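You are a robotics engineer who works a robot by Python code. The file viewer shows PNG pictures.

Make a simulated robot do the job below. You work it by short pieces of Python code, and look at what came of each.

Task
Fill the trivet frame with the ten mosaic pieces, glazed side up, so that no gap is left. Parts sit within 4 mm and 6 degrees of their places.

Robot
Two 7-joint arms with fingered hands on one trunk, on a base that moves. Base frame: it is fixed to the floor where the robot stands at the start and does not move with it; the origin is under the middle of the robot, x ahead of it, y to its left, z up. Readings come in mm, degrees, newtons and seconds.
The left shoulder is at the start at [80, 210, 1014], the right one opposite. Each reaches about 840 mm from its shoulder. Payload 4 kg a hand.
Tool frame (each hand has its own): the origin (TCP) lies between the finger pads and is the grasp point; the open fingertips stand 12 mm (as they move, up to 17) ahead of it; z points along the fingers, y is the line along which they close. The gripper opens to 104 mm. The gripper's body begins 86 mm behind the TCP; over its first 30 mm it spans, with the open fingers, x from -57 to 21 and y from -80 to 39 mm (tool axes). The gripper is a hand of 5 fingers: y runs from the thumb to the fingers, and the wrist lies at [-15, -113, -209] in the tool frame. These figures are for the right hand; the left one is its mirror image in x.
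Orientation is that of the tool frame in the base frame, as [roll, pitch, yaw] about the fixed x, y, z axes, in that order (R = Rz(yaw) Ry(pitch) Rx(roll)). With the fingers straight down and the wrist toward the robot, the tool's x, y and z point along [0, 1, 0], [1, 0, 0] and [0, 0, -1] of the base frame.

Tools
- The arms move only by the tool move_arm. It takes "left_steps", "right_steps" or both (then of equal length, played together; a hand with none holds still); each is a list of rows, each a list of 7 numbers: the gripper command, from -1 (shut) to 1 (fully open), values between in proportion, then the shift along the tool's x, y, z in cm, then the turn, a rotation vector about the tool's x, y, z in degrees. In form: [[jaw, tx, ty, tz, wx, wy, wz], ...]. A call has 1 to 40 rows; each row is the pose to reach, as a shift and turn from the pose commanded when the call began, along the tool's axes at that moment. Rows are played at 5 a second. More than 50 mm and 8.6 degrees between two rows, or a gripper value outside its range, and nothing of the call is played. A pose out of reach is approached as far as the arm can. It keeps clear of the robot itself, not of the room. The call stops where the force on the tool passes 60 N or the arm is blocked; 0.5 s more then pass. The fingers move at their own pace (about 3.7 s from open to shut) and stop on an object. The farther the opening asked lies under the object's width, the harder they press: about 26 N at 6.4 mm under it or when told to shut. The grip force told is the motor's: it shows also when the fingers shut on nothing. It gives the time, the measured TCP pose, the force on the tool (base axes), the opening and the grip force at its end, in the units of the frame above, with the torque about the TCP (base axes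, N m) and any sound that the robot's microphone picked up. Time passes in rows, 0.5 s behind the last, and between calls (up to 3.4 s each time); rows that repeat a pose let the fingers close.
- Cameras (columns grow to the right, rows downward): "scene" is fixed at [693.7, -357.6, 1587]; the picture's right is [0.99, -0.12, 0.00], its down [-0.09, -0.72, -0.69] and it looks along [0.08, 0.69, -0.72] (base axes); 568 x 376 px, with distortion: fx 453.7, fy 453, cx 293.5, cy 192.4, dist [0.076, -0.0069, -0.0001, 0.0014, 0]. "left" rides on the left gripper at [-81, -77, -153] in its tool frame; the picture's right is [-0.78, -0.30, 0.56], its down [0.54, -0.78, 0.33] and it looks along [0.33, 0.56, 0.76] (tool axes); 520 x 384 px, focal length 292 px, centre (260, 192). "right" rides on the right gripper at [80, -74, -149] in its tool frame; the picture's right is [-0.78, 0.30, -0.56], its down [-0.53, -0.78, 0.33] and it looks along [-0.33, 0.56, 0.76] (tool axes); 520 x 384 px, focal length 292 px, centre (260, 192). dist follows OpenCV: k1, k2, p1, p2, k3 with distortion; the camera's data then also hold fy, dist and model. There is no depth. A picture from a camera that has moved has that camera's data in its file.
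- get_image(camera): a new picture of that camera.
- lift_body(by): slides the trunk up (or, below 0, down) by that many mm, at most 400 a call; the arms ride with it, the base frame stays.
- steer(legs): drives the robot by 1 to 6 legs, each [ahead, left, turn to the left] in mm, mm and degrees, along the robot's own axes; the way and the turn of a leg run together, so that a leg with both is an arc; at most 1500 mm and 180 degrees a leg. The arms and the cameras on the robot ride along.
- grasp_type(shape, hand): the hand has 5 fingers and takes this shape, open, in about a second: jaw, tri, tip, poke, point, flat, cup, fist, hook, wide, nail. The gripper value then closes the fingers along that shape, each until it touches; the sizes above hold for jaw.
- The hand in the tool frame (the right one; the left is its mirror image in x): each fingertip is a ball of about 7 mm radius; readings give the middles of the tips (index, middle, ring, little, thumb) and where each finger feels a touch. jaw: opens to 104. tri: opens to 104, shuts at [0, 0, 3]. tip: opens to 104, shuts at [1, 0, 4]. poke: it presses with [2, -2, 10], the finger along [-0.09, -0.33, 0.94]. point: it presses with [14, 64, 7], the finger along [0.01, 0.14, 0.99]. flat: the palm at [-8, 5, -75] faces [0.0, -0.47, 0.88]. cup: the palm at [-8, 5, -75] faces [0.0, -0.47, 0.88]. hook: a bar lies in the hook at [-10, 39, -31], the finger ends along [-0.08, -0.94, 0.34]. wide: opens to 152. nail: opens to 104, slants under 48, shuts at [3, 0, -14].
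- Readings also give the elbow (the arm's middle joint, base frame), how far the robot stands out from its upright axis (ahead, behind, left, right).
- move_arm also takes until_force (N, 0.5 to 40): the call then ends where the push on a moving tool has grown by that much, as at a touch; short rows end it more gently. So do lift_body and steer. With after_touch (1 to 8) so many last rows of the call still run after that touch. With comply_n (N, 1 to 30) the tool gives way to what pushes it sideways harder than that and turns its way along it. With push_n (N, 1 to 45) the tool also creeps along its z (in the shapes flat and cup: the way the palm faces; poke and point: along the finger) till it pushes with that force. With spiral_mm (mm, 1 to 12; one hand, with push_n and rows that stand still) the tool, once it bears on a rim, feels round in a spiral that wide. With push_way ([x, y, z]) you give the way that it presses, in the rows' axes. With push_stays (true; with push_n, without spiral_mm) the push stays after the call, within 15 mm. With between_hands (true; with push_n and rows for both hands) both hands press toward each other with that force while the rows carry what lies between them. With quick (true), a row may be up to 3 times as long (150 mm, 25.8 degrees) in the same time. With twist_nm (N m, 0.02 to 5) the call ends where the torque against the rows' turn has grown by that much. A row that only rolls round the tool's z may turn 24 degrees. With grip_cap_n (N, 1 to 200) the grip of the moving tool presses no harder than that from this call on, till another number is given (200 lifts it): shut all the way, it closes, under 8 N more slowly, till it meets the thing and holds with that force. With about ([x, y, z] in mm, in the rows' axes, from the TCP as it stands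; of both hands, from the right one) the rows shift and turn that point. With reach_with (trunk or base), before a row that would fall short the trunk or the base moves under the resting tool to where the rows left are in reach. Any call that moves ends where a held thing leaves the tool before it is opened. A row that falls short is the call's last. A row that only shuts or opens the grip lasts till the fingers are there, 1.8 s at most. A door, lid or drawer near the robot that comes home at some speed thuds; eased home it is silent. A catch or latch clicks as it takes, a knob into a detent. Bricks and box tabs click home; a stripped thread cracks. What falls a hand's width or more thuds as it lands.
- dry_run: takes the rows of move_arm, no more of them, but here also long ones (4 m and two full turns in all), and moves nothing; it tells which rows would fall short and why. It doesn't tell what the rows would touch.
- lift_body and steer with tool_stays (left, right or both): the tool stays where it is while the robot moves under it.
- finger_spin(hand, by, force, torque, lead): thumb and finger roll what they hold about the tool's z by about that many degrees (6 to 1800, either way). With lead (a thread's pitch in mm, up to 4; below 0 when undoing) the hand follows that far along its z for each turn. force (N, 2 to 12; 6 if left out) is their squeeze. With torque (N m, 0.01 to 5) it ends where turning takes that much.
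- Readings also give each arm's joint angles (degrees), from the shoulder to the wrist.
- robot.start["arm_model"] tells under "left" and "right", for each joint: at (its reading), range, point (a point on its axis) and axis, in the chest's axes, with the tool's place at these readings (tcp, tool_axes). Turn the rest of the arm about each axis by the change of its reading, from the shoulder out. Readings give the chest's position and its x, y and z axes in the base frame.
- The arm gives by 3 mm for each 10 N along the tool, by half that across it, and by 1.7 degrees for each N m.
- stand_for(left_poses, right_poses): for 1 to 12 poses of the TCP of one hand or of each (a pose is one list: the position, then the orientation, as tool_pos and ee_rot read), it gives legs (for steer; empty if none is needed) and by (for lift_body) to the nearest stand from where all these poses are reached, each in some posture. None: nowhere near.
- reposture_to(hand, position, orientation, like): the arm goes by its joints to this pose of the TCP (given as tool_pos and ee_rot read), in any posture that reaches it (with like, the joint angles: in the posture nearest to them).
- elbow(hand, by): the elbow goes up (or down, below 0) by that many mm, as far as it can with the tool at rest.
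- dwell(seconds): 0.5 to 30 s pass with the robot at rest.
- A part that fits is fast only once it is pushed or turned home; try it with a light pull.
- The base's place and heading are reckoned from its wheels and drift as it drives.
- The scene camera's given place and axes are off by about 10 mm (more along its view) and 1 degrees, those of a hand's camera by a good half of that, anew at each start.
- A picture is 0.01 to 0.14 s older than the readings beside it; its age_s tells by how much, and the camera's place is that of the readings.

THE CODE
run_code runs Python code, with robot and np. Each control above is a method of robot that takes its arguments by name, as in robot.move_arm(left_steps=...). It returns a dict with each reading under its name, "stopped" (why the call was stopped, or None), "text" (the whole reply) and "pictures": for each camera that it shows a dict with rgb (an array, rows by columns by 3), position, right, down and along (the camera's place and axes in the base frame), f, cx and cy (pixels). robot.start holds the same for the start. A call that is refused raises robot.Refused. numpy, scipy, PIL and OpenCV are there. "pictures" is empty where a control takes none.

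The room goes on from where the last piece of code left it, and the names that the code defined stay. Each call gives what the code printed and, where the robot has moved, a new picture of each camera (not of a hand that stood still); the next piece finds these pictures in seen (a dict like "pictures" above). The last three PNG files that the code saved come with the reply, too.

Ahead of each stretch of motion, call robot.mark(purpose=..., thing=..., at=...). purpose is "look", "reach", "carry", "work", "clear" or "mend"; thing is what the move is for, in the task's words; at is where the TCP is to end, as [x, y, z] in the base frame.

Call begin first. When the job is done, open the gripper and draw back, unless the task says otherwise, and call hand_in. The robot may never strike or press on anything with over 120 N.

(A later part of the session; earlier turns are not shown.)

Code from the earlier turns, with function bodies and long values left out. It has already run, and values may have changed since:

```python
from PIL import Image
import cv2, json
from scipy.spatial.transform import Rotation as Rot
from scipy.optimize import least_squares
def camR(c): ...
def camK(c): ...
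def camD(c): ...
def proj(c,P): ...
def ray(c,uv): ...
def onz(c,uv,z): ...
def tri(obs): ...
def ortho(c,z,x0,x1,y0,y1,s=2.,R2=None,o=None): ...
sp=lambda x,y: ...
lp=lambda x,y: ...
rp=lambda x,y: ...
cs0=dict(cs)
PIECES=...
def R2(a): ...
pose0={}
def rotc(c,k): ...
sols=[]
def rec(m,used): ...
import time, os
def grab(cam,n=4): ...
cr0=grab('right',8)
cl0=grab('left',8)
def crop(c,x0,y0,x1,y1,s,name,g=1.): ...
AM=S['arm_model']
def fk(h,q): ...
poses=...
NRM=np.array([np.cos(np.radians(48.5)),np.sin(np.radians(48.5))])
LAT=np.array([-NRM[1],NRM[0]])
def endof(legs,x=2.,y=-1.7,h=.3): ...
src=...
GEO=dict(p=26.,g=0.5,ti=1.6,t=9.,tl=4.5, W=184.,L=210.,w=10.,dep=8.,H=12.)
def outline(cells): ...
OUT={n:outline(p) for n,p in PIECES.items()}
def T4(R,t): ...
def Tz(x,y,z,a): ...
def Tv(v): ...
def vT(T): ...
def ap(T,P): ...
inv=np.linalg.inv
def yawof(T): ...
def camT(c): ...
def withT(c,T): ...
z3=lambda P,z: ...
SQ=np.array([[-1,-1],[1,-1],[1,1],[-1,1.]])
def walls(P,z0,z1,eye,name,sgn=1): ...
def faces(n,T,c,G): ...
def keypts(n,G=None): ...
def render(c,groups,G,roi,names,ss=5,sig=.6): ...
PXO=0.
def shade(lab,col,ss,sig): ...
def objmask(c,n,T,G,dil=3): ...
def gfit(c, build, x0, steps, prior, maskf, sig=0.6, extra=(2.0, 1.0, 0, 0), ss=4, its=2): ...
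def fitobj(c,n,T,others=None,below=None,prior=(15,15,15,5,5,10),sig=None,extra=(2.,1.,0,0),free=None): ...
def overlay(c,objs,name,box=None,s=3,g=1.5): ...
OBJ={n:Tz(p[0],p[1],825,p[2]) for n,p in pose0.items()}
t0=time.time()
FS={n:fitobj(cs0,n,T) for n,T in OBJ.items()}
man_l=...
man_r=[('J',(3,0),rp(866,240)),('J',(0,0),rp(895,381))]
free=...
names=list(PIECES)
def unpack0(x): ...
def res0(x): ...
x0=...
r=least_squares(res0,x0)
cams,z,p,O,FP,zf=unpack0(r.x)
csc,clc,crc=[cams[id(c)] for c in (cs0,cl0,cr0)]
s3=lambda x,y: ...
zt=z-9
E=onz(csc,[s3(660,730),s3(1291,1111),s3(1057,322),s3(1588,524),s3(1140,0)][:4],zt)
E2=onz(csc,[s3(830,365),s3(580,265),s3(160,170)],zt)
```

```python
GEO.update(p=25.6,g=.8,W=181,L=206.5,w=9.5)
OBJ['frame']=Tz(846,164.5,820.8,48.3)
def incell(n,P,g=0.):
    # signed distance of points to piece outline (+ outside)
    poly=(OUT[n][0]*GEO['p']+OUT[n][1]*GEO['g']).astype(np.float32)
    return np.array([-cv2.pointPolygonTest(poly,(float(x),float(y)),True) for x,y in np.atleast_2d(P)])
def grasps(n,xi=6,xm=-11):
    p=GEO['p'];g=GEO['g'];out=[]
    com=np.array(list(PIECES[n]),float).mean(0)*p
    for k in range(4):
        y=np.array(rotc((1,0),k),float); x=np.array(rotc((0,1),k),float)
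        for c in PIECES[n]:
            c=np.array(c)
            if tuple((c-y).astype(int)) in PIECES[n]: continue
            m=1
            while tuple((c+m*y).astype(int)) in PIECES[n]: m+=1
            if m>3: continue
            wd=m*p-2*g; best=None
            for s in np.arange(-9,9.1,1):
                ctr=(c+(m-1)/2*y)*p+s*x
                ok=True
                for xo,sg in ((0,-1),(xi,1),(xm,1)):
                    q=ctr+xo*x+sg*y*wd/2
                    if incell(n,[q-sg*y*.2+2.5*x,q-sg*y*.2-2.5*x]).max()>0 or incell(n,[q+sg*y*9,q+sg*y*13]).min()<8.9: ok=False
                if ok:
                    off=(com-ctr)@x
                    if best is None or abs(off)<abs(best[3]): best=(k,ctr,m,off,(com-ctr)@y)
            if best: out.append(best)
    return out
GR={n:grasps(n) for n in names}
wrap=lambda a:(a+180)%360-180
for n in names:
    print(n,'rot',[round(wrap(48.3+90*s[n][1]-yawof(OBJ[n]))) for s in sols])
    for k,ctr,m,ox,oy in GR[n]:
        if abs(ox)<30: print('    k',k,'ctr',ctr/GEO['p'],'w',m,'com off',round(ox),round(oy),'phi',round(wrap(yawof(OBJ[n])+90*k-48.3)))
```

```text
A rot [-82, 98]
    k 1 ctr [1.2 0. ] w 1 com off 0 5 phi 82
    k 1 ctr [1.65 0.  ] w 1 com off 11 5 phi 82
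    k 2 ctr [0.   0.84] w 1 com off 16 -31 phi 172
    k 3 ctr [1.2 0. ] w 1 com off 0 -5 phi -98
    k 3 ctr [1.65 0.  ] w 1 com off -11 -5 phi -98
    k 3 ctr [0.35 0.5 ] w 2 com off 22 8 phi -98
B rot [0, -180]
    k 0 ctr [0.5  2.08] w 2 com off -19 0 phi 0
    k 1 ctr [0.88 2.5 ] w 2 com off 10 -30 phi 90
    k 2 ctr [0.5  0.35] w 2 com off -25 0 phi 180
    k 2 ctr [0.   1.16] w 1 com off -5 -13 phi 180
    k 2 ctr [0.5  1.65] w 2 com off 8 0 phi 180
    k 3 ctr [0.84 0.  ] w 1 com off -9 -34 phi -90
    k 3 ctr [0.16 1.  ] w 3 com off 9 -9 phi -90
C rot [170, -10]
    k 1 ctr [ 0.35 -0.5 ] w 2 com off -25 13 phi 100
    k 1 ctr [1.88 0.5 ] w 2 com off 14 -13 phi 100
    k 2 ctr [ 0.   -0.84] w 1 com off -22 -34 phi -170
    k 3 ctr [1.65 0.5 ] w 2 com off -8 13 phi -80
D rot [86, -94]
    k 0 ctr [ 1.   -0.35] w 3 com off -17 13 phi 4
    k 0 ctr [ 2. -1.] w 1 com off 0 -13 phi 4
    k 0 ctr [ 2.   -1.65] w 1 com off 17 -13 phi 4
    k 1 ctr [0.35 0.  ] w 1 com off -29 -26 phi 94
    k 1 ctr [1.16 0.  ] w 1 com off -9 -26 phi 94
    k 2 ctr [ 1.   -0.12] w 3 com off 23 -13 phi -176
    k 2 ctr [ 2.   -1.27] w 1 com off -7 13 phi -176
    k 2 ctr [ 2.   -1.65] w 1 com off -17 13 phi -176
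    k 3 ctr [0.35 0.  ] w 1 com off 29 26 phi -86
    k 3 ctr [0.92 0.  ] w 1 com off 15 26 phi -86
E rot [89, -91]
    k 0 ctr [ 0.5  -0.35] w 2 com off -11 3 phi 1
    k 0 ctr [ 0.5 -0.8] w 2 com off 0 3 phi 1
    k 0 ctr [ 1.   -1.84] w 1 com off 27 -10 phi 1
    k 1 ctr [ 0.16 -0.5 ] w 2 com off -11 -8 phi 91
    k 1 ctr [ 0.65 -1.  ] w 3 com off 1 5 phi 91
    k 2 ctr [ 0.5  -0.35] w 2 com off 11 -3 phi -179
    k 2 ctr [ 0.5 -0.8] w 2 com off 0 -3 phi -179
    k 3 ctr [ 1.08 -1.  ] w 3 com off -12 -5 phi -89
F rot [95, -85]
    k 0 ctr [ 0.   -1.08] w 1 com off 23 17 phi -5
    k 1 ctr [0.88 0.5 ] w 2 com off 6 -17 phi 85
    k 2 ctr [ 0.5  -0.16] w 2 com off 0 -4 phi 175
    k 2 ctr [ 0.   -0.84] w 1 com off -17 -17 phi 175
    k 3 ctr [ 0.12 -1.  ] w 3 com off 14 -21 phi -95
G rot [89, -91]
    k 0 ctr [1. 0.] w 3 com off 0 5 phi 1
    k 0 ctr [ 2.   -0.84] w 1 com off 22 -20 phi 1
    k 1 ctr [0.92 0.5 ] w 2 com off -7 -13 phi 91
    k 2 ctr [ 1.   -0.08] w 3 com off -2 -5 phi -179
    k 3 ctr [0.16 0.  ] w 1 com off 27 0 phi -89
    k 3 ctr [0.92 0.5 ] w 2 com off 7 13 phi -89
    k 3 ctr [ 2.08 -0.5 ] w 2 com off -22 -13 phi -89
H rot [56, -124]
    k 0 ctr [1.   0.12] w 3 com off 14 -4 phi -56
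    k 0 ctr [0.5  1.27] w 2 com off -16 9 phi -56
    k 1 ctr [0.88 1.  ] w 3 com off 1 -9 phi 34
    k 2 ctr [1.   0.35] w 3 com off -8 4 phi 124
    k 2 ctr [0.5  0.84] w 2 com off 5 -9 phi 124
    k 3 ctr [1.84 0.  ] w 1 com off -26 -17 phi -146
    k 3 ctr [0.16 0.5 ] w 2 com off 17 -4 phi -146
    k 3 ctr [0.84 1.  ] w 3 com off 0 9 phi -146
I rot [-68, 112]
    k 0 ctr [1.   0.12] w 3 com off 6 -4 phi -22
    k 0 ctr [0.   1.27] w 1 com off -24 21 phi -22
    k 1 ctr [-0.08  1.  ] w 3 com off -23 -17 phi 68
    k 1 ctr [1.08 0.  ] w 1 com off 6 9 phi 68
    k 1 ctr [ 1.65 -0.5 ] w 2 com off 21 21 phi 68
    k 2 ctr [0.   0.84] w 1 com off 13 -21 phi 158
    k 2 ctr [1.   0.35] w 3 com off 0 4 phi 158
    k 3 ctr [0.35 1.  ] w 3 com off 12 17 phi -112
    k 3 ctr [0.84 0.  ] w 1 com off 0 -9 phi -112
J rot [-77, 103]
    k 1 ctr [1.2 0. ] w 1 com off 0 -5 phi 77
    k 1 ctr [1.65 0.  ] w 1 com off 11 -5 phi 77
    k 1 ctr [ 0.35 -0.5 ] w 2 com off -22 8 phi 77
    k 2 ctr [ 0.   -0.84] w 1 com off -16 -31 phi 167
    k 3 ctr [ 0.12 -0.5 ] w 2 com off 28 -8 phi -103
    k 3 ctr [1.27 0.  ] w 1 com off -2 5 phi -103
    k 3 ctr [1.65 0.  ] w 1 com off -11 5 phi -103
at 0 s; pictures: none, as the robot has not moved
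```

```python
TH=48.3
NRM=R2(TH)[:,0]; LAT=R2(TH)[:,1]
def toolR(ang): return Rot.from_euler('xyz',[180,0,90+ang],degrees=True).as_matrix()   # ang: direction of tool y in base
SOL=sols[0]
def target(n,F=None):
    F=OBJ['frame'] if F is None else F
    _,k,ox,oy,_=SOL[n]; p=GEO['p']
    return F@Tz((ox-3)*p,(oy-3.5)*p,GEO['t']-GEO['dep'],90*k)
m=AM['right']; AX=np.array(m['axis']);AX/=np.linalg.norm(AX,axis=1,keepdims=True);PT=np.array(m['point']);AT=np.array(m['at']);RG=np.array(m['range'])
KK=[np.array([[0,-a[2],a[1]],[a[2],0,-a[0]],[-a[1],a[0],0]]) for a in AX]; KK2=[k@k for k in KK]
TCP0=np.array(m['tcp']);TR0=np.array(m['tool_axes']).T; U_,_,V_=np.linalg.svd(TR0);TR0=U_@V_
def fkr(q):
    R=np.eye(3);t=np.zeros(3);pts=np.zeros((7,3));axs=np.zeros((7,3));d=np.radians(q-AT)
    for i in range(7):
        pts[i]=R@PT[i]+t;axs[i]=R@AX[i]
        Ri=np.eye(3)+np.sin(d[i])*KK[i]+(1-np.cos(d[i]))*KK2[i]
        t=t+R@(PT[i]-Ri@PT[i]);R=R@Ri
    return R@TCP0+t,R@TR0,pts,axs
def ik(T,q,it=40):
    q=np.array(q,float);mid=RG.mean(1);half=(RG[:,1]-RG[:,0])/2
    for i in range(it):
        p,R,pts,axs=fkr(q)
        e=np.r_[(T[:3,3]-p)/300,cv2.Rodrigues(T[:3,:3]@R.T)[0].ravel()]
        J=np.r_[np.cross(axs,p-pts).T/300,axs.T]
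        Ji=J.T@inv(J@J.T+1e-3*np.eye(6))
        n=np.linalg.svd(J)[2][-1]; u=(q-mid)/half
        dq=Ji@e-(n*(n@(u**5/half*100))*.25 if i<it-5 else 0)
        dq=np.degrees(dq); dq*=min(1,15/np.abs(dq).max()); q=np.clip(q+dq,RG[:,0],RG[:,1])
    return q,np.linalg.norm(e)*300,pts
PICK={'A':(1,(1.2,0),1),'B':(0,(.5,2.08),2),'C':(1,(1.88,.5),2),'D':(0,(2,-1.1),1),'E':(0,(.5,-.8),2),'F':(0,(.5,0),2),'G':(0,(1,0),3),'H':(1,(.88,1),3),'I':(1,(1.08,0),1),'J':(1,(1.2,0),1)}
def gT(n,dz=0):
    k,c,w=PICK[n]; return T4(toolR(90*k),[c[0]*GEO['p'],c[1]*GEO['p'],dz])
for th,lat,hz in [(30,-380,1230),(40,-400,1230),(40,-440,1230),(40,-400,1280),(50,-420,1280),(50,-420,1330)]:
    b=266*NRM+lat*LAT; CH=Tz(*b,hz,TH+th); Ci=inv(CH)
    print('stand',th,lat,hz)
    q0,_,_=ik(Ci@T4(toolR(TH+45),[930,300,850]),[80,80,80,70,-80,-60,0],80)
    q1,_,_=ik(Ci@T4(toolR(TH+45),[930,300,850]),[80,80,-80,70,80,-60,0],80)
    print(q0.round(),q1.round(),fkr(q0)[2][3],fkr(q1)[2][3])
    for n in names:
        s=n
        for T in (OBJ[n]@gT(n),target(n)@gT(n,30)):
            q,e,pts=ik(Ci@T,q0); s+=f'  {q.round().astype(int)} e{e:.0f} m{np.minimum(q-RG[:,0],RG[:,1]-q).min():.0f} ez{ap(CH,pts[3])[2]:.0f}'
        print(s)
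```

```text
stand 30 -380 1230
[ -14.   58.   98.   94.  -21.  -91. -100.] [  93.   65. -104.   94.   71.  -43.  -12.] [ 322.37 -131.59 -154.61] [  44.   -484.   -122.94]
A  [ -55   46  110  106   -8 -101 -110] e0 m14 ez1027  [ -28   60  147  137   13  -90 -107] e52 m0 ez1095
B  [-56  63 109  91 -49 -38 -21] e0 m38 ez1101  [-37  59 145 134   7 -81 -93] e0 m2 ez1091
C  [  35   75   68    2  -35  -70 -100] e243 m0 ez1151  [-42  91 131 103  48  39 -87] e0 m16 ez1250
D  [ 22  67  74  17 -56 -37 -21] e0 m15 ez1109  [ -35   63  120  118  -35 -113 -152] e0 m2 ez1101
E  [-14  57  89  71 -35 -50 -41] e0 m58 ez1068  [ -19   68  110  101  -45 -108 -148] e0 m7 ez1126
F  [-42  55 106  97 -31 -49 -38] e0 m41 ez1064  [  -3   73  116  106  -60 -107 -171] e0 m1 ez1153
G  [  1  56  87  69 -28 -56 -54] e0 m59 ez1063  [  10   70  110   99  -63 -111 -172] e22 m0 ez1136
H  [ 45  66  73  20 -28 -64 -84] e0 m18 ez1105  [  13   76  112   91  -68 -105 -169] e0 m3 ez1166
I  [  26   58   85   63  -30 -103 -127] e0 m12 ez1070  [-69  69 147 136  10 -58 -77] e36 m0 ez1137
J  [  30   62  105   87  -57 -112 -172] e0 m0 ez1096  [-39  53 118 119 -12 -71 -67] e0 m28 ez1059
stand 40 -400 1230
[  -4.   58.  101.   98.  -21.  -94. -104.] [  98.   87. -125.   98.   82.  -19.   -1.] [ 332.14 -174.45 -155.08] [  21.76 -507.11   -4.14]
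A  [ -48   46  116  110   -7 -103 -113] e0 m12 ez1028  [  -5   59  147  137   11  -99 -118] e64 m0 ez1088
B  [-49  65 114  97 -44 -37 -27] e0 m33 ez1111  [ -19   59  147  135   10  -88 -102] e11 m0 ez1089
C  [  43   74   68    2  -34  -71 -102] e90 m0 ez1132  [-32  93 134 108  48  34 -87] e0 m13 ez1260
D  [ 26  65  78  31 -48 -41 -32] e0 m29 ez1100  [ -24   63  124  122  -36 -114 -159] e0 m1 ez1103
E  [ -7  56  92  77 -32 -52 -45] e0 m55 ez1064  [  -8   70  113  105  -48 -108 -154] e0 m7 ez1135
F  [-34  56 111 102 -27 -50 -43] e0 m36 ez1067  [   7   69  115  109  -57 -112 -172] e11 m0 ez1131
G  [  9  55  89  74 -25 -59 -58] e0 m56 ez1059  [  20   64  107  102  -59 -115 -172] e36 m0 ez1105
H  [ 52  65  75  29 -26 -70 -88] e0 m27 ez1097  [  24   75  112   93  -69 -106 -172] e11 m0 ez1162
I  [  36   58   87   66  -32 -105 -131] e0 m10 ez1071  [-65  68 147 139  18 -60 -77] e110 m0 ez1134
J  [  43   59  103   88  -55 -115 -172] e14 m0 ez1081  [-28  54 122 122  -9 -73 -73] e0 m25 ez1064
stand 40 -440 1230
[-13.  55. 100. 100. -17. -91. -96.] [  94.   82. -121.  100.   66.  -25.   13.] [ 315.29 -137.42 -167.99] [  38.27 -508.2   -30.58]
A  [ -56   44  113  108   -4  -97 -102] e0 m18 ez1019  [ -42   68  147  145   32  -83 -101] e217 m0 ez1132
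B  [-52  65 110  92 -55 -36 -13] e0 m37 ez1108  [-41  63 147 137  15 -74 -91] e62 m0 ez1111
C  [ 40  75  65   2 -31 -68 -99] e108 m0 ez1135  [-41  89 129 104  53  45 -85] e0 m18 ez1238
D  [ 21  64  77  31 -50 -40 -26] e0 m29 ez1097  [ -45   51  122  122  -15 -115 -132] e9 m0 ez1049
E  [-12  56  91  76 -35 -50 -37] e0 m56 ez1062  [ -21   60  107  105  -33 -112 -138] e0 m3 ez1086
F  [-40  56 109 100 -33 -47 -33] e0 m38 ez1068  [  -4   67  116  112  -50 -112 -166] e0 m3 ez1122
G  [  3  54  88  76 -26 -57 -51] e0 m58 ez1053  [  11   65  111  106  -56 -115 -172] e15 m0 ez1111
H  [ 44  62  74  38 -23 -71 -86] e0 m36 ez1084  [  15   73  112   98  -63 -107 -170] e0 m2 ez1152
I  [  28   53   84   72  -23 -106 -125] e0 m9 ez1046  [-78  72 147 137   8 -45 -63] e61 m0 ez1156
J  [  33   27   77   96   -4 -115 -141] e115 m0 ez961  [-40  55 123 123 -11 -66 -63] e0 m24 ez1067
stand 40 -400 1280
[ -7.  36.  91.  92.   1. -90. -89.] [  96.   80. -129.   92.   77.  -15.   -2.] [ 251.05 -168.61 -241.52] [  31.66 -506.12  -40.1 ]
A  [ -63   29  119  102   11  -94 -100] e0 m21 ez1022  [ -12   56  147  129   18  -91 -117] e120 m0 ez1126
B  [-52  52 111  89 -41 -37 -16] e0 m36 ez1102  [ -23   55  147  126   16  -81 -104] e62 m0 ez1124
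C  [  46   74   51    2  -18  -64 -106] e164 m0 ez1175  [-27  88 141 102  42  29 -78] e0 m6 ez1285
D  [ 33  61  68  18 -44 -34 -25] e0 m16 ez1127  [ -58   30  131  114    8 -115 -121] e0 m0 ez1029
E  [ -5  45  84  69 -24 -48 -38] e0 m63 ez1068  [  -4    7   58   98   32 -108  -95] e0 m7 ez981
F  [-40  41 109  94 -21 -47 -30] e0 m38 ez1059  [-37 -35  75 102  70 -87 -84] e0 m28 ez1037
G  [ 12  44  80  67 -16 -54 -51] e0 m61 ez1064  [  52    8   30   96   29 -115 -119] e62 m0 ez981
H  [ 60  61  63  15 -16 -60 -87] e0 m13 ez1126  [  53   15   25   87   27 -115 -116] e43 m0 ez986
I  [  45   39   56   59    0 -102 -117] e0 m13 ez1041  [-71  64 147 132  25 -54 -77] e166 m0 ez1165
J  [  66   16   36   81   18 -115 -131] e38 m0 ez987  [-37  44 128 114   0 -66 -66] e0 m19 ez1075
stand 50 -420 1280
[  3.  32.  90.  94.   5. -93. -88.] [ 102.   88. -140.   94.   68.   -4.   15.] [ 236.08 -198.36 -254.93] [   0.83 -502.38    5.3 ]
A  [ -55   31  126  105   11  -96 -104] e0 m19 ez1029  [  12   53  147  128   13  -99 -126] e95 m0 ez1114
B  [-46  51 114  94 -36 -38 -19] e0 m33 ez1098  [  -2   54  147  126   14  -88 -112] e63 m0 ez1118
C  [  54   71   48    2  -14  -67 -108] e93 m0 ez1160  [-13  90 146 105  36  22 -74] e0 m1 ez1297
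D  [ 39  58  68  28 -36 -38 -33] e0 m26 ez1114  [ -47   31  136  116    8 -115 -127] e12 m0 ez1031
E  [  4  42  84  74 -20 -51 -39] e0 m63 ez1056  [   1    3   64  101   35 -109  -95] e0 m6 ez980
F  [-32  39 112  97 -17 -49 -33] e0 m35 ez1054  [ -26    4  111  103   31 -115 -113] e36 m0 ez981
G  [ 22  42  79  70 -12 -57 -53] e0 m58 ez1053  [  65    8   31   96   27 -115 -123] e79 m0 ez980
H  [ 70  59  62  21 -14 -64 -89] e0 m19 ez1118  [  68   14   23   88   27 -115 -119] e56 m0 ez985
I  [  58   38   54   60    2 -104 -118] e0 m11 ez1036  [-66  68 147 139  39 -59 -82] e283 m0 ez1184
J  [  76   18   43   80   12 -115 -137] e53 m0 ez991  [-23  45 131 116   3 -70 -72] e0 m16 ez1077
stand 50 -420 1330
[  3.  19.  82.  86.  18. -82. -81.] [ 102.   79. -141.   86.   68.   -3.   10.] [ 172.08 -195.64 -284.85] [   2.82 -499.77  -42.89]
A  [ -55   30  129   96   12  -88 -109] e0 m18 ez1077  [  -1   50  147  120   22  -90 -122] e161 m0 ez1150
B  [-48  42 113  85 -34 -34 -10] e0 m34 ez1111  [  -6   51  147  117   19  -82 -114] e102 m0 ez1153
C  [  57   71   43    2   -9  -60 -111] e169 m0 ez1205  [-12  81 147  97  37  21 -71] e15 m0 ez1301
D  [ 50  58  60   8 -41 -26 -24] e0 m6 ez1161  [ -44   33  139  107    5 -109 -134] e0 m6 ez1086
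E  [  8  35  77  65 -15 -44 -35] e0 m63 ez1083  [-33 -17  80  93  54 -87 -87] e0 m28 ez1044
F  [-38  29 112  88 -14 -43 -23] e0 m35 ez1072  [-20 -33  68  95  68 -84 -94] e0 m31 ez1083
G  [ 27  36  73  61  -7 -49 -51] e0 m59 ez1084  [  52    6   44   88   24 -115 -129] e18 m0 ez1030
H  [ 85  63  54   2 -14 -46 -88] e17 m0 ez1170  [  59   13   35   80   21 -115 -126] e3 m0 ez1034
I  [  63   36   51   50    4  -95 -121] e0 m20 ez1080  [-76  66 147 133  46 -52 -80] e344 m0 ez1224
J  [  73   18   49   71    8 -114 -142] e0 m1 ez1041  [-25  42 136 107   9 -62 -76] e0 m11 ez1116
at 0 s; pictures: none, as the robot has not moved
```

```python
def teststand(th,lat,hz,nr=266):
    b=nr*NRM+lat*LAT; CH=Tz(*b,hz,TH+th); Ci=inv(CH)
    print('stand',th,lat,hz)
    q1,_,_=ik(Ci@T4(toolR(TH+45),[930,300,850]),[80,80,-80,70,80,-60,0],80)
    for n in names:
        s=n
        for T in (OBJ[n]@gT(n),target(n)@gT(n,30)):
            q,e,pts=ik(Ci@T,q1,60); s+=f'  {q.round().astype(int)} e{e:.0f} m{np.minimum(q-RG[:,0],RG[:,1]-q).min():.0f} ez{ap(CH,pts[3])[2]:.0f}'
        print(s)
for a in [(25,-360,1200),(30,-400,1230),(35,-430,1230),(35,-430,1280)]: teststand(*a)
```

```text
stand 25 -360 1200
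A  [  81   54 -107  108   68  -54  -29] e0 m26 ez1029  [ 107   94 -147  141  -17  -51  106] e87 m0 ez1240
B  [ 42  30 -68  93  -1 -82  53] e0 m33 ez937  [ 100   95 -147  137   -5  -52  108] e10 m0 ez1242
C  [   9   82  -53    2   95  -81 -118] e236 m0 ez1148  [ -38   17   43  105  -55 -115   84] e35 m0 ez909
D  [ 32  69 -57  14  53 -40   1] e0 m12 ez1082  [  91   82 -122  120   95  -37  -48] e0 m16 ez1171
E  [ 56  47 -65  71  24 -62  30] e0 m51 ez989  [ 89  59 -96 101  89 -68 -57] e0 m18 ez1048
F  [ 63  21 -61  98   0 -76  32] e0 m39 ez917  [ 101   82 -115  106  112  -53  -75] e0 m6 ez1164
G  [ 66  46 -58  69  30 -59  12] e0 m41 ez982  [ 107   85 -116  100  121  -58  -89] e0 m0 ez1182
H  [ 57  67 -50  17  80 -59 -66] e0 m15 ez1073  [103  68 -97  90 104 -76 -82] e0 m4 ez1087
I  [ 85  52 -64  62  81 -82 -77] e0 m22 ez1008  [  84   80 -145  140    0  -76  110] e0 m2 ez1162
J  [ 107   91 -129   88  140  -52 -107] e34 m0 ez1214  [  92   85 -124  120   25  -52   83] e0 m15 ez1185
stand 30 -400 1230
A  [  79   57 -115  105   63  -43  -20] e0 m28 ez1075  [ 107   85 -147  141  -25  -63  109] e163 m0 ez1220
B  [ 44  30 -72  89  -3 -79  60] e0 m36 ez967  [ 104   83 -147  135  -11  -61  107] e56 m0 ez1212
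C  [  11   78  -57    2  101  -79 -118] e231 m0 ez1157  [ -18   11   18  101  -44 -115   99] e66 m0 ez932
D  [ 37  66 -67  17  56 -37   9] e0 m15 ez1102  [  88   81 -130  119   84  -28  -36] e0 m17 ez1196
E  [ 61  47 -72  70  22 -58  39] e0 m46 ez1020  [  89   67 -109  101   93  -52  -55] e0 m18 ez1117
F  [ 74  25 -78  96  -1 -73  44] e0 m33 ez955  [ 100   84 -125  107  114  -40  -74] e0 m7 ez1208
G  [ 73  46 -70  70  29 -54  22] e0 m34 ez1016  [ 107   87 -126  102  125  -46  -91] e0 m0 ez1226
H  [ 65  62 -59  26  84 -55 -61] e0 m24 ez1082  [ 104   78 -115   93  117  -57  -85] e0 m3 ez1176
I  [ 93  51 -74  66  84 -75 -76] e0 m14 ez1035  [  81   70 -147  135   -5  -84  114] e20 m0 ez1145
J  [ 107   91 -138   91  147  -42 -112] e41 m0 ez1248  [  90   82 -131  119   16  -55   94] e0 m16 ez1200
stand 35 -430 1230
A  [  79   61 -118  106   60  -38  -10] e0 m28 ez1092  [ 107   85 -147  147  -35  -72  116] e250 m0 ez1220
B  [ 48  33 -77  89  -1 -81  66] e0 m34 ez976  [ 105   81 -147  137  -13  -67  110] e79 m0 ez1201
C  [  15   77  -58    2  102  -78 -115] e176 m0 ez1147  [ -15   11   16  102  -43 -115  102] e84 m0 ez932
D  [ 45  65 -73  25  53 -39  17] e0 m23 ez1099  [  88   83 -133  121   75  -24  -24] e0 m14 ez1206
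E  [ 66  49 -79  73  22 -59  45] e0 m41 ez1029  [  90   73 -115  103   96  -44  -51] e0 m17 ez1148
F  [ 80  40 -96  97   7 -74  64] e0 m27 ez1001  [ 102   87 -129  110  116  -33  -73] e0 m5 ez1226
G  [ 81  50 -81  73  31 -53  31] e0 m26 ez1035  [ 107   92 -131  105  131  -39  -93] e9 m0 ez1251
H  [ 74  60 -65  35  84 -53 -54] e0 m33 ez1075  [ 106   84 -121   96  122  -49  -86] e0 m1 ez1206
I  [102  59 -91  70  96 -64 -73] e0 m5 ez1074  [  79   68 -147  135   -4  -90  119] e21 m0 ez1133
J  [ 107   95 -144   95  155  -37 -118] e56 m0 ez1268  [  91   83 -133  121   14  -58  101] e0 m14 ez1206
stand 35 -430 1280
A  [  79   56 -122   99   58  -33  -15] e0 m25 ez1119  [ 107   80 -147  141  -41  -72  120] e306 m0 ez1247
B  [ 45  24 -69  82 -10 -72  63] e0 m43 ez1003  [ 107   74 -147  129  -19  -64  109] e122 m0 ez1213
C  [  13   73  -60    2  108  -76 -121] e269 m0 ez1186  [107 -33 -86  96 -70 -95  93] e46 m0 ez1030
D  [ 36  64 -70   7  63 -29   5] e0 m5 ez1140  [  87   76 -138  113   70  -20  -26] e0 m9 ez1221
E  [ 63  42 -74  65  16 -52  42] e0 m44 ez1053  [  89   67 -119   97   94  -40  -56] e0 m18 ez1172
F  [ 83  26 -91  90  -3 -66  55] e0 m24 ez1011  [ 100   80 -134  103  113  -30  -77] e0 m7 ez1240
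G  [ 78  43 -77  66  26 -47  27] e0 m29 ez1057  [ 107   83 -135   99  126  -37  -95] e2 m0 ez1258
H  [ 68  58 -62  22  88 -49 -65] e0 m20 ez1115  [ 105   77 -125   90  120  -46  -90] e0 m2 ez1223
I  [100  52 -89  63  93 -63 -79] e0 m7 ez1095  [  83   63 -147  127  -10  -84  119] e68 m0 ez1157
J  [ 107   86 -145   88  152  -36 -119] e50 m0 ez1270  [  90   76 -138  114    6  -56  103] e0 m9 ez1219
at 0 s; pictures: none, as the robot has not moved
```

```python
p_,R_,pts_,axs_=fkr(np.zeros(7)); print(p_,R_,pts_,axs_)
RZ0=R_.copy(); SH=pts_[1].copy(); WT=R_.T@(pts_[5]-p_); print(WT)
def rz(a):
    c,s=np.cos(a),np.sin(a);o=np.zeros_like(c);return np.stack([np.stack([c,-s,o],-1),np.stack([s,c,o],-1),np.stack([o,o,o+1],-1)],-2)
def ry(a):
    c,s=np.cos(a),np.sin(a);o=np.zeros_like(c);return np.stack([np.stack([c,o,s],-1),np.stack([o,o+1,o],-1),np.stack([-s,o,c],-1)],-2)
EL=pts_[3]-SH; FA=pts_[5]-pts_[3]
q4s=np.radians(np.linspace(2,147,300)); Ws=EL+ry(-q4s)@FA; Ds=np.linalg.norm(Ws,axis=1)
PSI=np.radians(np.arange(-20,125,5.))
def aik(T,psi=PSI):
    # T tool pose in chest frame (right arm). psi 0: elbow down, +90: elbow outward
    W=ap(T,WT)-SH; D=np.linalg.norm(W)
    if D>Ds[0] or D<Ds[-1]: return None
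    q4=np.interp(-D,-Ds,q4s); w0=EL+ry(np.array(-q4))@FA
    a0=w0/np.linalg.norm(w0); b0=np.cross([0,1,0],a0); b0/=np.linalg.norm(b0); B0=np.stack([a0,b0,np.cross(a0,b0)],1)
    a=W/D; rt=np.cross(a,[0,0,1.]); rt/=np.linalg.norm(rt); dn=np.cross(a,rt)
    b=np.cos(psi)[:,None]*dn+np.sin(psi)[:,None]*rt
    Rs=np.stack([np.broadcast_to(a,b.shape),b,np.cross(a,b)],-1)@B0.T
    # Rs=Rz(-q1)Ry(-q2)Rz(-q3)
    q2=np.arccos(np.clip(Rs[:,2,2],-1,1)); q1=-np.arctan2(-Rs[:,1,2],-Rs[:,0,2]); q3=-np.arctan2(-Rs[:,2,1],Rs[:,2,0])
    Rw=np.swapaxes(Rs@ry(np.array(-q4)),1,2)@(T[:3,:3]@RZ0.T)
    q6=-np.arccos(np.clip(Rw[:,2,2],-1,1)); q5=-np.arctan2(Rw[:,1,2],Rw[:,0,2]); q7=-np.arctan2(Rw[:,2,1],-Rw[:,2,0])
    Q=np.degrees(np.stack([q1,q2,q3,np.full_like(q1,q4),q5,q6,q7],1))
    return Q,SH+Rs@EL
Q,El=aik(T4(*fkr(np.array([70,50,-70,70,30,-50,20.]))[1::-1]));print(Q[10:18])
```

```text
[  44.24 -195.26 -835.49] [[ 0.   0.8 -0.6]
 [ 1.   0.   0. ]
 [ 0.  -0.6 -0.8]] [[  77.1  -211.8    70.  ]
 [  77.29 -211.7    -0.  ]
 [  77.47 -211.46  -89.97]
 [  58.04 -211.14 -300.02]
 [  78.26 -211.   -396.02]
 [  78.85 -210.68 -600.03]
 [  79.09 -210.54 -670.03]] [[ 0.  0. -1.]
 [-0. -1. -0.]
 [ 0.  0. -1.]
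 [-0. -1. -0.]
 [ 0.  0. -1.]
 [-0. -1. -0.]
 [ 0.  0. -1.]]
[ -15.02 -113.51 -209.21]
[[ 61.21  39.83 -46.46  69.98  21.22 -55.21   6.35]
 [ 64.04  42.03 -52.69  69.98  23.45 -54.14   9.6 ]
 [ 66.41  44.41 -58.5   69.98  25.64 -52.96  12.83]
 [ 68.33  46.94 -63.94  69.98  27.77 -51.69  16.06]
 [ 69.85  49.59 -69.04  69.98  29.84 -50.32  19.29]
 [ 71.02  52.32 -73.86  69.98  31.85 -48.86  22.51]
 [ 71.86  55.11 -78.45  69.98  33.8  -47.32  25.75]
 [ 72.41  57.96 -82.84  69.98  35.67 -45.71  28.99]]
at 0 s; pictures: none, as the robot has not moved
```

```python
MIR=np.diag([1,-1,1,1.]); MIX=np.diag([-1,1,1,1.])
def margin(T,CH,hand='right',ret=False):
    Tc=inv(CH)@T
    if hand=='left': Tc=MIR@Tc@MIX
    r=aik(Tc)
    if r is None: return -50
    Q,El=r; M=np.minimum(Q-RG[:,0],RG[:,1]-Q).min(1)
    M=np.minimum(M,(ap(CH,El)[:,2]-900)/3); M=np.minimum(M,(110-np.degrees(PSI))*.7)
    i=M.argmax()
    return (M[i],Q[i].round(),np.degrees(PSI[i])) if ret else M[i]
def targ(n,sol):
    _,k,ox,oy,_=sol[n]; p=GEO['p']
    return OBJ['frame']@Tz((ox-3)*p,(oy-3.5)*p,1,90*k)
def evalstand(th,lat,hz,nr,sol,hands=('right',),maxoff=24):
    CH=Tz(*(nr*NRM+lat*LAT),hz,TH+th); out={}
    for n in names:
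        best=(-99,)
        for k,ctr,w,ox,oy in GR[n]:
            if abs(ox)>maxoff: continue
            g=T4(toolR(90*k),[*ctr,0])
            phi=round(wrap(yawof(OBJ[n])+90*k-TH))
            for h in hands:
                m1=margin(OBJ[n]@g,CH,h)
                if m1<=best[0]: continue
                m2=margin(Tz(0,0,25,0)@targ(n,sol)@g,CH,h)
                if min(m1,m2)>best[0]: best=(round(min(m1,m2)),h[0],phi,w,round(ox))
        out[n]=best
    return out
t0=time.time();RES=[]
for si,sol in enumerate(sols):
  for hands,ths in ((('right',),(10,20,30,40)),(('left',),(-10,-20,-30,-40))):
    for th in ths:
        for lat in (-450,-400,-350,-300):
            for hz in (1100,1170,1240):
                o=evalstand(th,lat,hz,266,sol,hands)
                RES.append((sum(min(max(v[0],-10),15) for v in o.values()),si,th,lat,hz,o))
print(time.time()-t0)
RES.sort(key=lambda r:-r[0])
for si in (0,1):
    for sg in (1,-1):
        for r in [r for r in RES if r[1]==si and r[2]*sg>0][:4]: print(r)
```

```text
3.6853253841400146
(124, 0, 20, -450, 1170, {'A': (16, 'r', 172, 1, 16), 'B': (17, 'r', 90, 2, 10), 'C': (-50, 'r', 100, 2, 14), 'D': (21, 'r', 4, 3, -17), 'E': (33, 'r', 1, 2, 0), 'F': (26, 'r', -5, 1, 23), 'G': (21, 'r', 1, 1, 22), 'H': (22, 'r', 34, 3, 1), 'I': (18, 'r', 68, 3, -23), 'J': (14, 'r', 167, 1, -16)})
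(119, 0, 20, -450, 1100, {'A': (17, 'r', 172, 1, 16), 'B': (18, 'r', 90, 2, 10), 'C': (-50, 'r', 100, 2, 14), 'D': (20, 'r', 4, 3, -17), 'E': (28, 'r', 1, 2, -11), 'F': (27, 'r', -5, 1, 23), 'G': (23, 'r', 1, 1, 22), 'H': (24, 'r', 34, 3, 1), 'I': (14, 'r', 68, 3, -23), 'J': (10, 'r', 167, 1, -16)})
(117, 0, 10, -400, 1100, {'A': (18, 'r', 172, 1, 16), 'B': (28, 'r', 90, 2, 10), 'C': (-50, 'r', 100, 2, 14), 'D': (8, 'r', 4, 3, -17), 'E': (28, 'r', 1, 2, -11), 'F': (28, 'r', -5, 1, 23), 'G': (28, 'r', 1, 1, 22), 'H': (24, 'r', -56, 3, 14), 'I': (16, 'r', 68, 3, -23), 'J': (14, 'r', 77, 1, 11)})
(116, 0, 10, -350, 1100, {'A': (18, 'r', 172, 1, 16), 'B': (21, 'r', 90, 2, 10), 'C': (-50, 'r', 100, 2, 14), 'D': (13, 'r', 4, 3, -17), 'E': (28, 'r', 1, 2, -11), 'F': (28, 'r', -5, 1, 23), 'G': (28, 'r', 1, 1, 22), 'H': (21, 'r', -56, 2, -16), 'I': (11, 'r', 68, 3, -23), 'J': (12, 'r', 77, 1, 11)})
(136, 0, -40, -450, 1170, {'A': (7, 'l', 172, 1, 16), 'B': (16, 'l', -90, 1, -9), 'C': (16, 'l', 100, 2, 14), 'D': (9, 'l', 4, 3, -17), 'E': (16, 'l', -89, 3, -12), 'F': (17, 'l', -95, 3, 14), 'G': (15, 'l', -89, 2, -22), 'H': (18, 'l', -56, 3, 14), 'I': (21, 'l', -112, 1, 0), 'J': (16, 'l', -103, 1, -11)})
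(123, 0, -40, -450, 1240, {'A': (13, 'l', 82, 1, 11), 'B': (23, 'l', -90, 1, -9), 'C': (-1, 'l', -80, 2, -8), 'D': (11, 'l', 4, 3, -17), 'E': (18, 'l', -89, 3, -12), 'F': (22, 'l', -95, 3, 14), 'G': (18, 'l', -89, 2, 7), 'H': (10, 'l', -56, 3, 14), 'I': (24, 'l', -112, 1, 0), 'J': (18, 'l', -103, 1, -11)})
(118, 0, -40, -400, 1170, {'A': (7, 'l', 172, 1, 16), 'B': (21, 'l', -90, 1, -9), 'C': (7, 'l', 100, 2, 14), 'D': (8, 'l', 4, 3, -17), 'E': (21, 'l', -89, 3, -12), 'F': (16, 'l', -95, 3, 14), 'G': (14, 'l', -89, 2, 7), 'H': (7, 'l', -56, 3, 14), 'I': (21, 'l', -112, 1, 0), 'J': (16, 'l', -103, 1, -11)})
(112, 0, -40, -400, 1100, {'A': (3, 'l', -98, 1, -11), 'B': (19, 'l', -90, 1, -9), 'C': (10, 'l', 100, 2, 14), 'D': (5, 'l', 4, 3, -17), 'E': (16, 'l', -89, 3, -12), 'F': (12, 'l', -95, 3, 14), 'G': (10, 'l', -89, 2, -22), 'H': (14, 'l', -56, 3, 14), 'I': (19, 'l', -112, 1, 0), 'J': (13, 'l', -103, 1, -11)})
(108, 1, 30, -300, 1240, {'A': (16, 'r', 172, 1, 16), 'B': (14, 'r', 0, 2, -19), 'C': (-50, 'r', 100, 2, 14), 'D': (18, 'r', 4, 3, -17), 'E': (15, 'r', 1, 2, -11), 'F': (14, 'r', -95, 3, 14), 'G': (14, 'r', -89, 2, 7), 'H': (18, 'r', -56, 3, 14), 'I': (19, 'r', -112, 3, 12), 'J': (1, 'r', 167, 1, -16)})
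(107, 1, 20, -350, 1240, {'A': (14, 'r', 82, 1, 0), 'B': (14, 'r', 0, 2, -19), 'C': (-50, 'r', 100, 2, 14), 'D': (11, 'r', 4, 3, -17), 'E': (13, 'r', 1, 2, -11), 'F': (14, 'r', -95, 3, 14), 'G': (16, 'r', -89, 2, 7), 'H': (19, 'r', -56, 3, 14), 'I': (17, 'r', -22, 3, 6), 'J': (6, 'r', 77, 1, 11)})
(106, 1, 20, -300, 1240, {'A': (13, 'r', 172, 1, 16), 'B': (14, 'r', 0, 2, -19), 'C': (-50, 'r', 100, 2, 14), 'D': (9, 'r', 4, 3, -17), 'E': (19, 'r', 1, 2, -11), 'F': (14, 'r', -95, 3, 14), 'G': (14, 'r', -89, 2, 7), 'H': (18, 'r', -56, 3, 14), 'I': (18, 'r', -112, 1, 0), 'J': (7, 'r', 77, 1, 11)})
(104, 1, 30, -350, 1240, {'A': (14, 'r', 82, 1, 0), 'B': (14, 'r', 0, 2, -19), 'C': (-50, 'r', 100, 2, 14), 'D': (18, 'r', 4, 3, -17), 'E': (12, 'r', 1, 2, -11), 'F': (14, 'r', -95, 3, 14), 'G': (17, 'r', -89, 2, 7), 'H': (20, 'r', -56, 3, 14), 'I': (16, 'r', -112, 1, 0), 'J': (0, 'r', 77, 1, 11)})
(145, 1, -40, -450, 1240, {'A': (17, 'l', 172, 1, 16), 'B': (18, 'l', 0, 2, -19), 'C': (20, 'l', -80, 2, -8), 'D': (32, 'l', 4, 3, -17), 'E': (31, 'l', 1, 2, 0), 'F': (23, 'l', -95, 3, 14), 'G': (20, 'l', -89, 2, 7), 'H': (10, 'l', -56, 3, 14), 'I': (24, 'l', -112, 1, 0), 'J': (20, 'l', 167, 1, -16)})
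(144, 1, -40, -450, 1170, {'A': (14, 'l', 172, 1, 16), 'B': (10, 'l', 180, 2, 8), 'C': (23, 'l', -80, 2, -8), 'D': (33, 'l', 4, 3, -17), 'E': (30, 'l', 1, 2, -11), 'F': (21, 'l', -95, 3, 14), 'G': (18, 'l', -89, 2, 7), 'H': (20, 'l', -56, 2, -16), 'I': (18, 'l', -112, 1, 0), 'J': (20, 'l', 167, 1, -16)})
(143, 1, -40, -400, 1100, {'A': (13, 'l', 172, 1, 16), 'B': (11, 'l', 0, 2, -19), 'C': (25, 'l', -80, 2, -8), 'D': (28, 'l', 4, 3, -17), 'E': (28, 'l', 1, 2, -11), 'F': (22, 'l', -5, 1, 23), 'G': (21, 'l', 1, 1, 22), 'H': (18, 'l', -56, 3, 14), 'I': (14, 'l', -112, 1, 0), 'J': (16, 'l', 167, 1, -16)})
(138, 1, -30, -450, 1100, {'A': (10, 'l', -98, 1, -11), 'B': (14, 'l', 0, 2, -19), 'C': (27, 'l', -80, 2, -8), 'D': (28, 'l', 4, 3, -17), 'E': (28, 'l', 1, 2, -11), 'F': (25, 'l', -5, 1, 23), 'G': (24, 'l', 1, 1, 22), 'H': (10, 'l', -56, 3, 14), 'I': (15, 'l', -112, 1, 0), 'J': (14, 'l', 167, 1, -16)})
at 0 s; pictures: none, as the robot has not moved
```

```python
def pathmargin(Ts,CH,ret=False):
    Ci=inv(CH); prev=None; hist=[]
    for T in Ts:
        r=aik(Ci@T)
        if r is None: return -50
        Q,El=r; M=np.minimum(Q-RG[:,0],RG[:,1]-Q).min(1)
        M=np.minimum(M,(ap(CH,El)[:,2]-900)/3); M=np.minimum(M,(110-np.degrees(PSI))*.7)
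        if prev is not None:
            ok=(np.abs(Q[:,None]-prev[0][None]).max(2)<60)&(np.abs(PSI[:,None]-PSI[None])<.3)
            M=np.minimum(M,np.where(ok,prev[1][None],-40).max(1))
        prev=(Q,M); hist.append((Q[M.argmax()].round(),M.max()))
    return hist if ret else prev[1].max()
def carrypath(Ta,Tb,rot,N=7):
    a0=np.degrees(np.arctan2(Ta[1,1],Ta[0,1]))
    return [T4(toolR(a0+rot*s),Ta[:3,3]*(1-s)+Tb[:3,3]*s+[0,0,25]) for s in np.linspace(0,1,N)]
GRt={n:grasps(n,1,1) for n in names}
def evalstand(th,lat,hz,nr,sol,maxoff=27,allc=False):
    CH=Tz(*(nr*NRM+lat*LAT),hz,TH+th); out={}
    for n in names:
        L=[]
        for k,ctr,w,ox,oy in GRt[n]:
            if abs(ox)>maxoff: continue
            g=T4(toolR(90*k),[*ctr,0]); phi=round(wrap(yawof(OBJ[n])+90*k-TH))
            if n=='C' and phi<-45: continue
            rot=wrap(yawof(targ(n,sol))-yawof(OBJ[n]))
            for ro in ([rot] if abs(rot)<150 else [rot,rot-360*np.sign(rot)]):
                mg=pathmargin(carrypath(OBJ[n]@g,targ(n,sol)@g,ro,int(abs(ro)/25)+4),CH)
                L.append((min(mg,14)-.3*abs(ox),round(mg),phi,round(phi+ro),w,round(ox)))
        L.sort(reverse=True); out[n]=L if allc else L[0]
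    return out
t0=time.time();RES=[]
for si,sol in enumerate(sols):
    for th in (5,15,25,35):
        for lat in (-450,-400,-350,-300):
            for hz in (1100,1170,1240):
                o=evalstand(th,lat,hz,266,sol)
                RES.append((round(sum(max(v[0],-15) for v in o.values())),si,th,lat,hz,{n:v[1:] for n,v in o.items()}))
print(time.time()-t0)
RES.sort(key=lambda r:-r[0])
for si in (0,1):
    for r in [r for r in RES if r[1]==si][:7]: print(r)
```

```text
17.97053599357605
(111, 0, 15, -450, 1170, {'A': (21, 172, 90, 1, 16), 'B': (17, 90, 90, 3, -8), 'C': (14, 10, 180, 1, -22), 'D': (10, 4, 90, 3, -17), 'E': (34, 1, 90, 2, 0), 'F': (31, -5, 90, 2, 0), 'G': (23, 1, 90, 3, 0), 'H': (30, 34, 90, 3, 0), 'I': (17, 68, 0, 1, 1), 'J': (13, 167, 90, 1, -16)})
(109, 0, 15, -450, 1100, {'A': (18, 172, 90, 1, 16), 'B': (17, 90, 90, 3, -8), 'C': (10, 10, 180, 1, -22), 'D': (19, 4, 90, 3, -17), 'E': (28, 1, 90, 2, 0), 'F': (26, -5, 90, 2, 0), 'G': (25, 1, 90, 3, 0), 'H': (28, 34, 90, 3, 0), 'I': (12, 68, 0, 1, 1), 'J': (8, 77, 0, 1, 0)})
(108, 0, 15, -400, 1170, {'A': (16, 172, 90, 1, 16), 'B': (18, 90, 90, 2, 9), 'C': (13, 10, 180, 1, -22), 'D': (18, 4, 90, 3, -17), 'E': (33, 1, 90, 2, 0), 'F': (25, -5, 90, 2, 0), 'G': (18, 1, 90, 3, 0), 'H': (23, 34, 90, 3, 0), 'I': (12, 68, 0, 1, 1), 'J': (10, 167, 90, 1, -16)})
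(107, 0, 25, -450, 1170, {'A': (9, 172, 90, 1, 16), 'B': (10, 90, 90, 2, 9), 'C': (14, 10, 180, 1, -22), 'D': (19, 4, 90, 1, 0), 'E': (32, 1, 90, 2, 0), 'F': (17, -5, 90, 2, 0), 'G': (14, 91, 180, 2, -1), 'H': (15, 34, 90, 3, 0), 'I': (11, 68, 0, 1, 1), 'J': (12, 167, 90, 1, -16)})
(102, 0, 25, -450, 1240, {'A': (10, 172, 90, 1, 16), 'B': (10, 90, 90, 2, 9), 'C': (18, 10, 180, 1, -22), 'D': (21, 4, 90, 3, -17), 'E': (33, 1, 90, 2, 0), 'F': (17, -5, 90, 2, 0), 'G': (10, 1, 90, 3, 0), 'H': (15, 34, 90, 3, 0), 'I': (12, 68, 0, 1, 1), 'J': (14, 167, 90, 1, -16)})
(100, 0, 15, -400, 1100, {'A': (16, 172, 90, 1, 16), 'B': (18, 90, 90, 2, 9), 'C': (10, 10, 180, 1, -22), 'D': (22, 4, 90, 3, -17), 'E': (28, 1, 90, 2, 0), 'F': (28, -5, 90, 2, 0), 'G': (18, 1, 90, 3, 0), 'H': (26, 34, 90, 3, 0), 'I': (11, 68, 0, 3, -12), 'J': (5, 77, 0, 1, 0)})
(93, 0, 5, -450, 1170, {'A': (12, 82, 0, 1, 0), 'B': (14, 0, 0, 1, 6), 'C': (8, 10, 180, 1, 23), 'D': (-50, 4, 90, 1, 0), 'E': (35, 1, 90, 2, 0), 'F': (33, -5, 90, 2, 0), 'G': (33, 1, 90, 3, 0), 'H': (14, -56, 0, 2, -4), 'I': (20, 68, 0, 1, 1), 'J': (23, 77, 0, 1, 0)})
(64, 1, 15, -350, 1240, {'A': (13, 82, 180, 1, 0), 'B': (14, 0, 180, 1, 6), 'C': (10, 10, 0, 1, -22), 'D': (2, 4, -90, 3, -17), 'E': (15, 1, -90, 2, -11), 'F': (18, 85, 0, 2, 5), 'G': (1, 1, -90, 3, 0), 'H': (-2, 34, -90, 2, -16), 'I': (14, -112, 0, 1, 0), 'J': (7, 77, 180, 1, 0)})
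(61, 1, 25, -300, 1240, {'A': (12, 82, 180, 1, 0), 'B': (14, 0, 180, 1, 6), 'C': (-7, 10, 0, 1, -22), 'D': (18, 4, -90, 3, -17), 'E': (14, 1, -90, 2, 0), 'F': (15, -5, -90, 2, 0), 'G': (7, 1, -90, 3, 0), 'H': (1, 34, -90, 2, -16), 'I': (17, -112, 0, 1, 0), 'J': (-4, 77, 180, 1, 0)})
(60, 1, 5, -300, 1240, {'A': (10, 82, 180, 1, 0), 'B': (16, -90, 90, 2, -8), 'C': (17, 10, 0, 1, -22), 'D': (-50, 4, -90, 1, 0), 'E': (17, 1, -90, 2, 0), 'F': (21, 85, 0, 2, 5), 'G': (6, 1, -90, 3, 0), 'H': (-50, 34, -90, 3, 0), 'I': (18, -112, 0, 1, 0), 'J': (15, 77, 180, 1, 0)})
(60, 1, 25, -450, 1170, {'A': (13, 82, 180, 1, 0), 'B': (14, 0, 180, 1, 6), 'C': (9, 10, 0, 1, -22), 'D': (6, 4, -90, 1, 0), 'E': (3, 91, 0, 3, 1), 'F': (15, 85, 0, 2, 5), 'G': (18, 91, 0, 2, -1), 'H': (-19, 34, -90, 3, 0), 'I': (12, -22, 90, 3, 1), 'J': (7, 167, 270, 1, -16)})
(58, 1, 25, -450, 1240, {'A': (15, 82, 180, 1, 0), 'B': (18, 0, 180, 1, 6), 'C': (8, 10, 0, 1, -22), 'D': (9, 4, -90, 3, -17), 'E': (4, 1, -90, 2, -11), 'F': (17, 85, 0, 2, 5), 'G': (20, 91, 0, 1, -26), 'H': (-10, 34, -90, 3, 0), 'I': (14, -22, 90, 3, 1), 'J': (3, -103, 0, 1, 0)})
(56, 1, 15, -450, 1170, {'A': (10, 82, 180, 1, 0), 'B': (14, 0, 180, 2, -8), 'C': (15, 10, 0, 1, -22), 'D': (7, 4, -90, 3, -17), 'E': (2, 91, 0, 2, -11), 'F': (21, 85, 0, 2, 5), 'G': (14, 91, 0, 1, -26), 'H': (-17, 34, -90, 3, 0), 'I': (27, -22, 90, 3, 1), 'J': (8, 77, 180, 1, 0)})
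(56, 1, 35, -300, 1240, {'A': (6, 82, 180, 1, 0), 'B': (13, 0, 180, 2, -8), 'C': (2, 10, 0, 1, 23), 'D': (17, 4, -90, 1, 0), 'E': (11, 91, 0, 2, -11), 'F': (17, -5, -90, 2, 0), 'G': (10, 1, -90, 3, 0), 'H': (1, 34, -90, 2, -16), 'I': (17, -112, 0, 1, 0), 'J': (-7, 167, 270, 1, -16)})
at 0 s; pictures: none, as the robot has not moved
```

```python
jug=tri([(csc,s3(815,152)),(clc,s3(332,365))]);print(jug, jug[0][:2]@NRM,jug[0][:2]@LAT)
print('rim',onz(csc,[s3(878,152),s3(750,160),s3(815,186),s3(815,119)],jug[0][2]))
print('pot knob', [onz(csc,[s3(555,132)],z)[0] for z in (940,960,980)])
goal=275*NRM-435*LAT; turn=TH+17-.3; d=R2(-.3)@(goal-[2,-1.7]); print(goal,turn)
def arcleg(d,turn):
    t=np.radians(turn); return (R2(-turn/2)@d)*(t/2)/np.sin(t/2)
v=arcleg(d,turn); print(v)
for s in np.linspace(.001,1,9):
    t=np.radians(turn*s); p=R2(turn*s/2)@(v*s)*np.sin(t/2)/(t/2)
    rh=p+R2(turn*s)@[660,-20]; lh=p+R2(turn*s)@[480,450]; le=p+R2(turn*s)@[171,500]
    print(round(s,2),'base',(p@NRM).round(),(p@LAT).round(),'rh',rh.round(),'to jug',np.linalg.norm(rh-jug[0][:2]).round(),'lh',(lh@NRM).round(),(lh@LAT).round(),'lelb',le.round())
```

```text
(array([ 749.22,  628.24, 1021.25]), [array([0.01, 0.35]), array([-0.58, -0.1 ])]) 967.4726634822872 -141.4735317235444
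rim [[ 799.03  622.41 1021.25]
 [ 697.27  625.11 1021.25]
 [ 744.85  579.49 1021.25]
 [ 753.99  681.78 1021.25]]
pot knob [array([521.4, 843.3, 940. ]), array([526.64, 805.59, 960.  ]), array([531.88, 767.87, 980.  ])]
[507.73 -84.05] 65.0
[ 401.68 -362.29]
0.0 base -0.0 -1.0 rh [660. -20.] to jug 654.0 lh 655.0 -59.0 lelb [171. 500.]
0.13 base 4.0 -68.0 rh [710.  32.] to jug 597.0 lh 661.0 -33.0 lelb [152. 477.]
0.25 base 18.0 -134.0 rh [751.  91.] to jug 538.0 lh 664.0 -7.0 lelb [136. 453.]
0.38 base 41.0 -197.0 rh [784. 154.] to jug 475.0 lh 663.0 20.0 lelb [124. 426.]
0.5 base 73.0 -257.0 rh [808. 222.] to jug 411.0 lh 657.0 46.0 lelb [116. 397.]
0.63 base 113.0 -311.0 rh [821. 292.] to jug 344.0 lh 649.0 71.0 lelb [112. 368.]
0.75 base 160.0 -360.0 rh [825. 364.] to jug 275.0 lh 637.0 94.0 lelb [112. 339.]
0.88 base 214.0 -401.0 rh [819. 435.] to jug 205.0 lh 621.0 116.0 lelb [116. 310.]
1.0 base 273.0 -434.0 rh [802. 505.] to jug 134.0 lh 603.0 135.0 lelb [124. 281.]
at 0 s; pictures: none, as the robot has not moved
```

```python
robot.mark(purpose='reach',thing='mosaic pieces',at=[781,442,1040])
r=robot.steer(legs=[[v[0]/2,v[1]/2,turn/2]]); print(r['text']); LAST=r
```

```text
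clock: 2.4
left_tool_pos: [358.0, 480.3, 1052.8]
left_ee_rot: [-179.7, 0.2, 123.0]
left_wrist_force: [-0.6, 0.3, -0.1]
left_ft_torque: [0.0, 0.0, 0.0]
left_width: 103.9
left_grip_force: 0.1
left_shape: jaw
left_fingertips: [[-5.5, 58.2, 3.2], [10.5, 59.3, 4.1], [28.4, 59.7, -0.1], [42.9, 56.4, -19.1], [-0.2, -58.5, 1.9]]
left_joint angles: [70.6, 90.1, -27.7, 86.0, 75.3, -115.4, 5.7]
left_elbow: [115.0, 395.6, 997.7]
right_tool_pos: [758.0, 182.6, 1038.6]
right_ee_rot: [-179.8, 0.2, 122.9]
right_wrist_force: [0.2, 0.5, 0.3]
right_ft_torque: [-0.03, -0.01, 0.01]
right_width: 103.7
right_grip_force: 0.1
right_shape: jaw
right_fingertips: [[5.6, 58.7, 2.8], [-10.8, 59.3, 4.3], [-27.8, 59.0, -0.2], [-43.1, 57.5, -18.7], [0.0, -58.8, 2.5]]
right_joint angles: [-23.7, 87.0, 1.8, 63.7, -17.1, -114.8, 10.8]
right_elbow: [590.2, 4.4, 979.9]
trunk travel left (down, up): [-389.0, 451.0]
robot x, y, heading: [245.0, -114.3, 33.0]
stands out: [668.0, 270.0, 557.0, 294.0]
chest position: [245.6, -111.9, 1012.5]
chest axes: [[0.8393, 0.5437, -0.0032], [-0.5437, 0.8393, -0.0013], [0.0019, 0.0028, 1.0]]
at 2 s; pictures: scene, right, left
```

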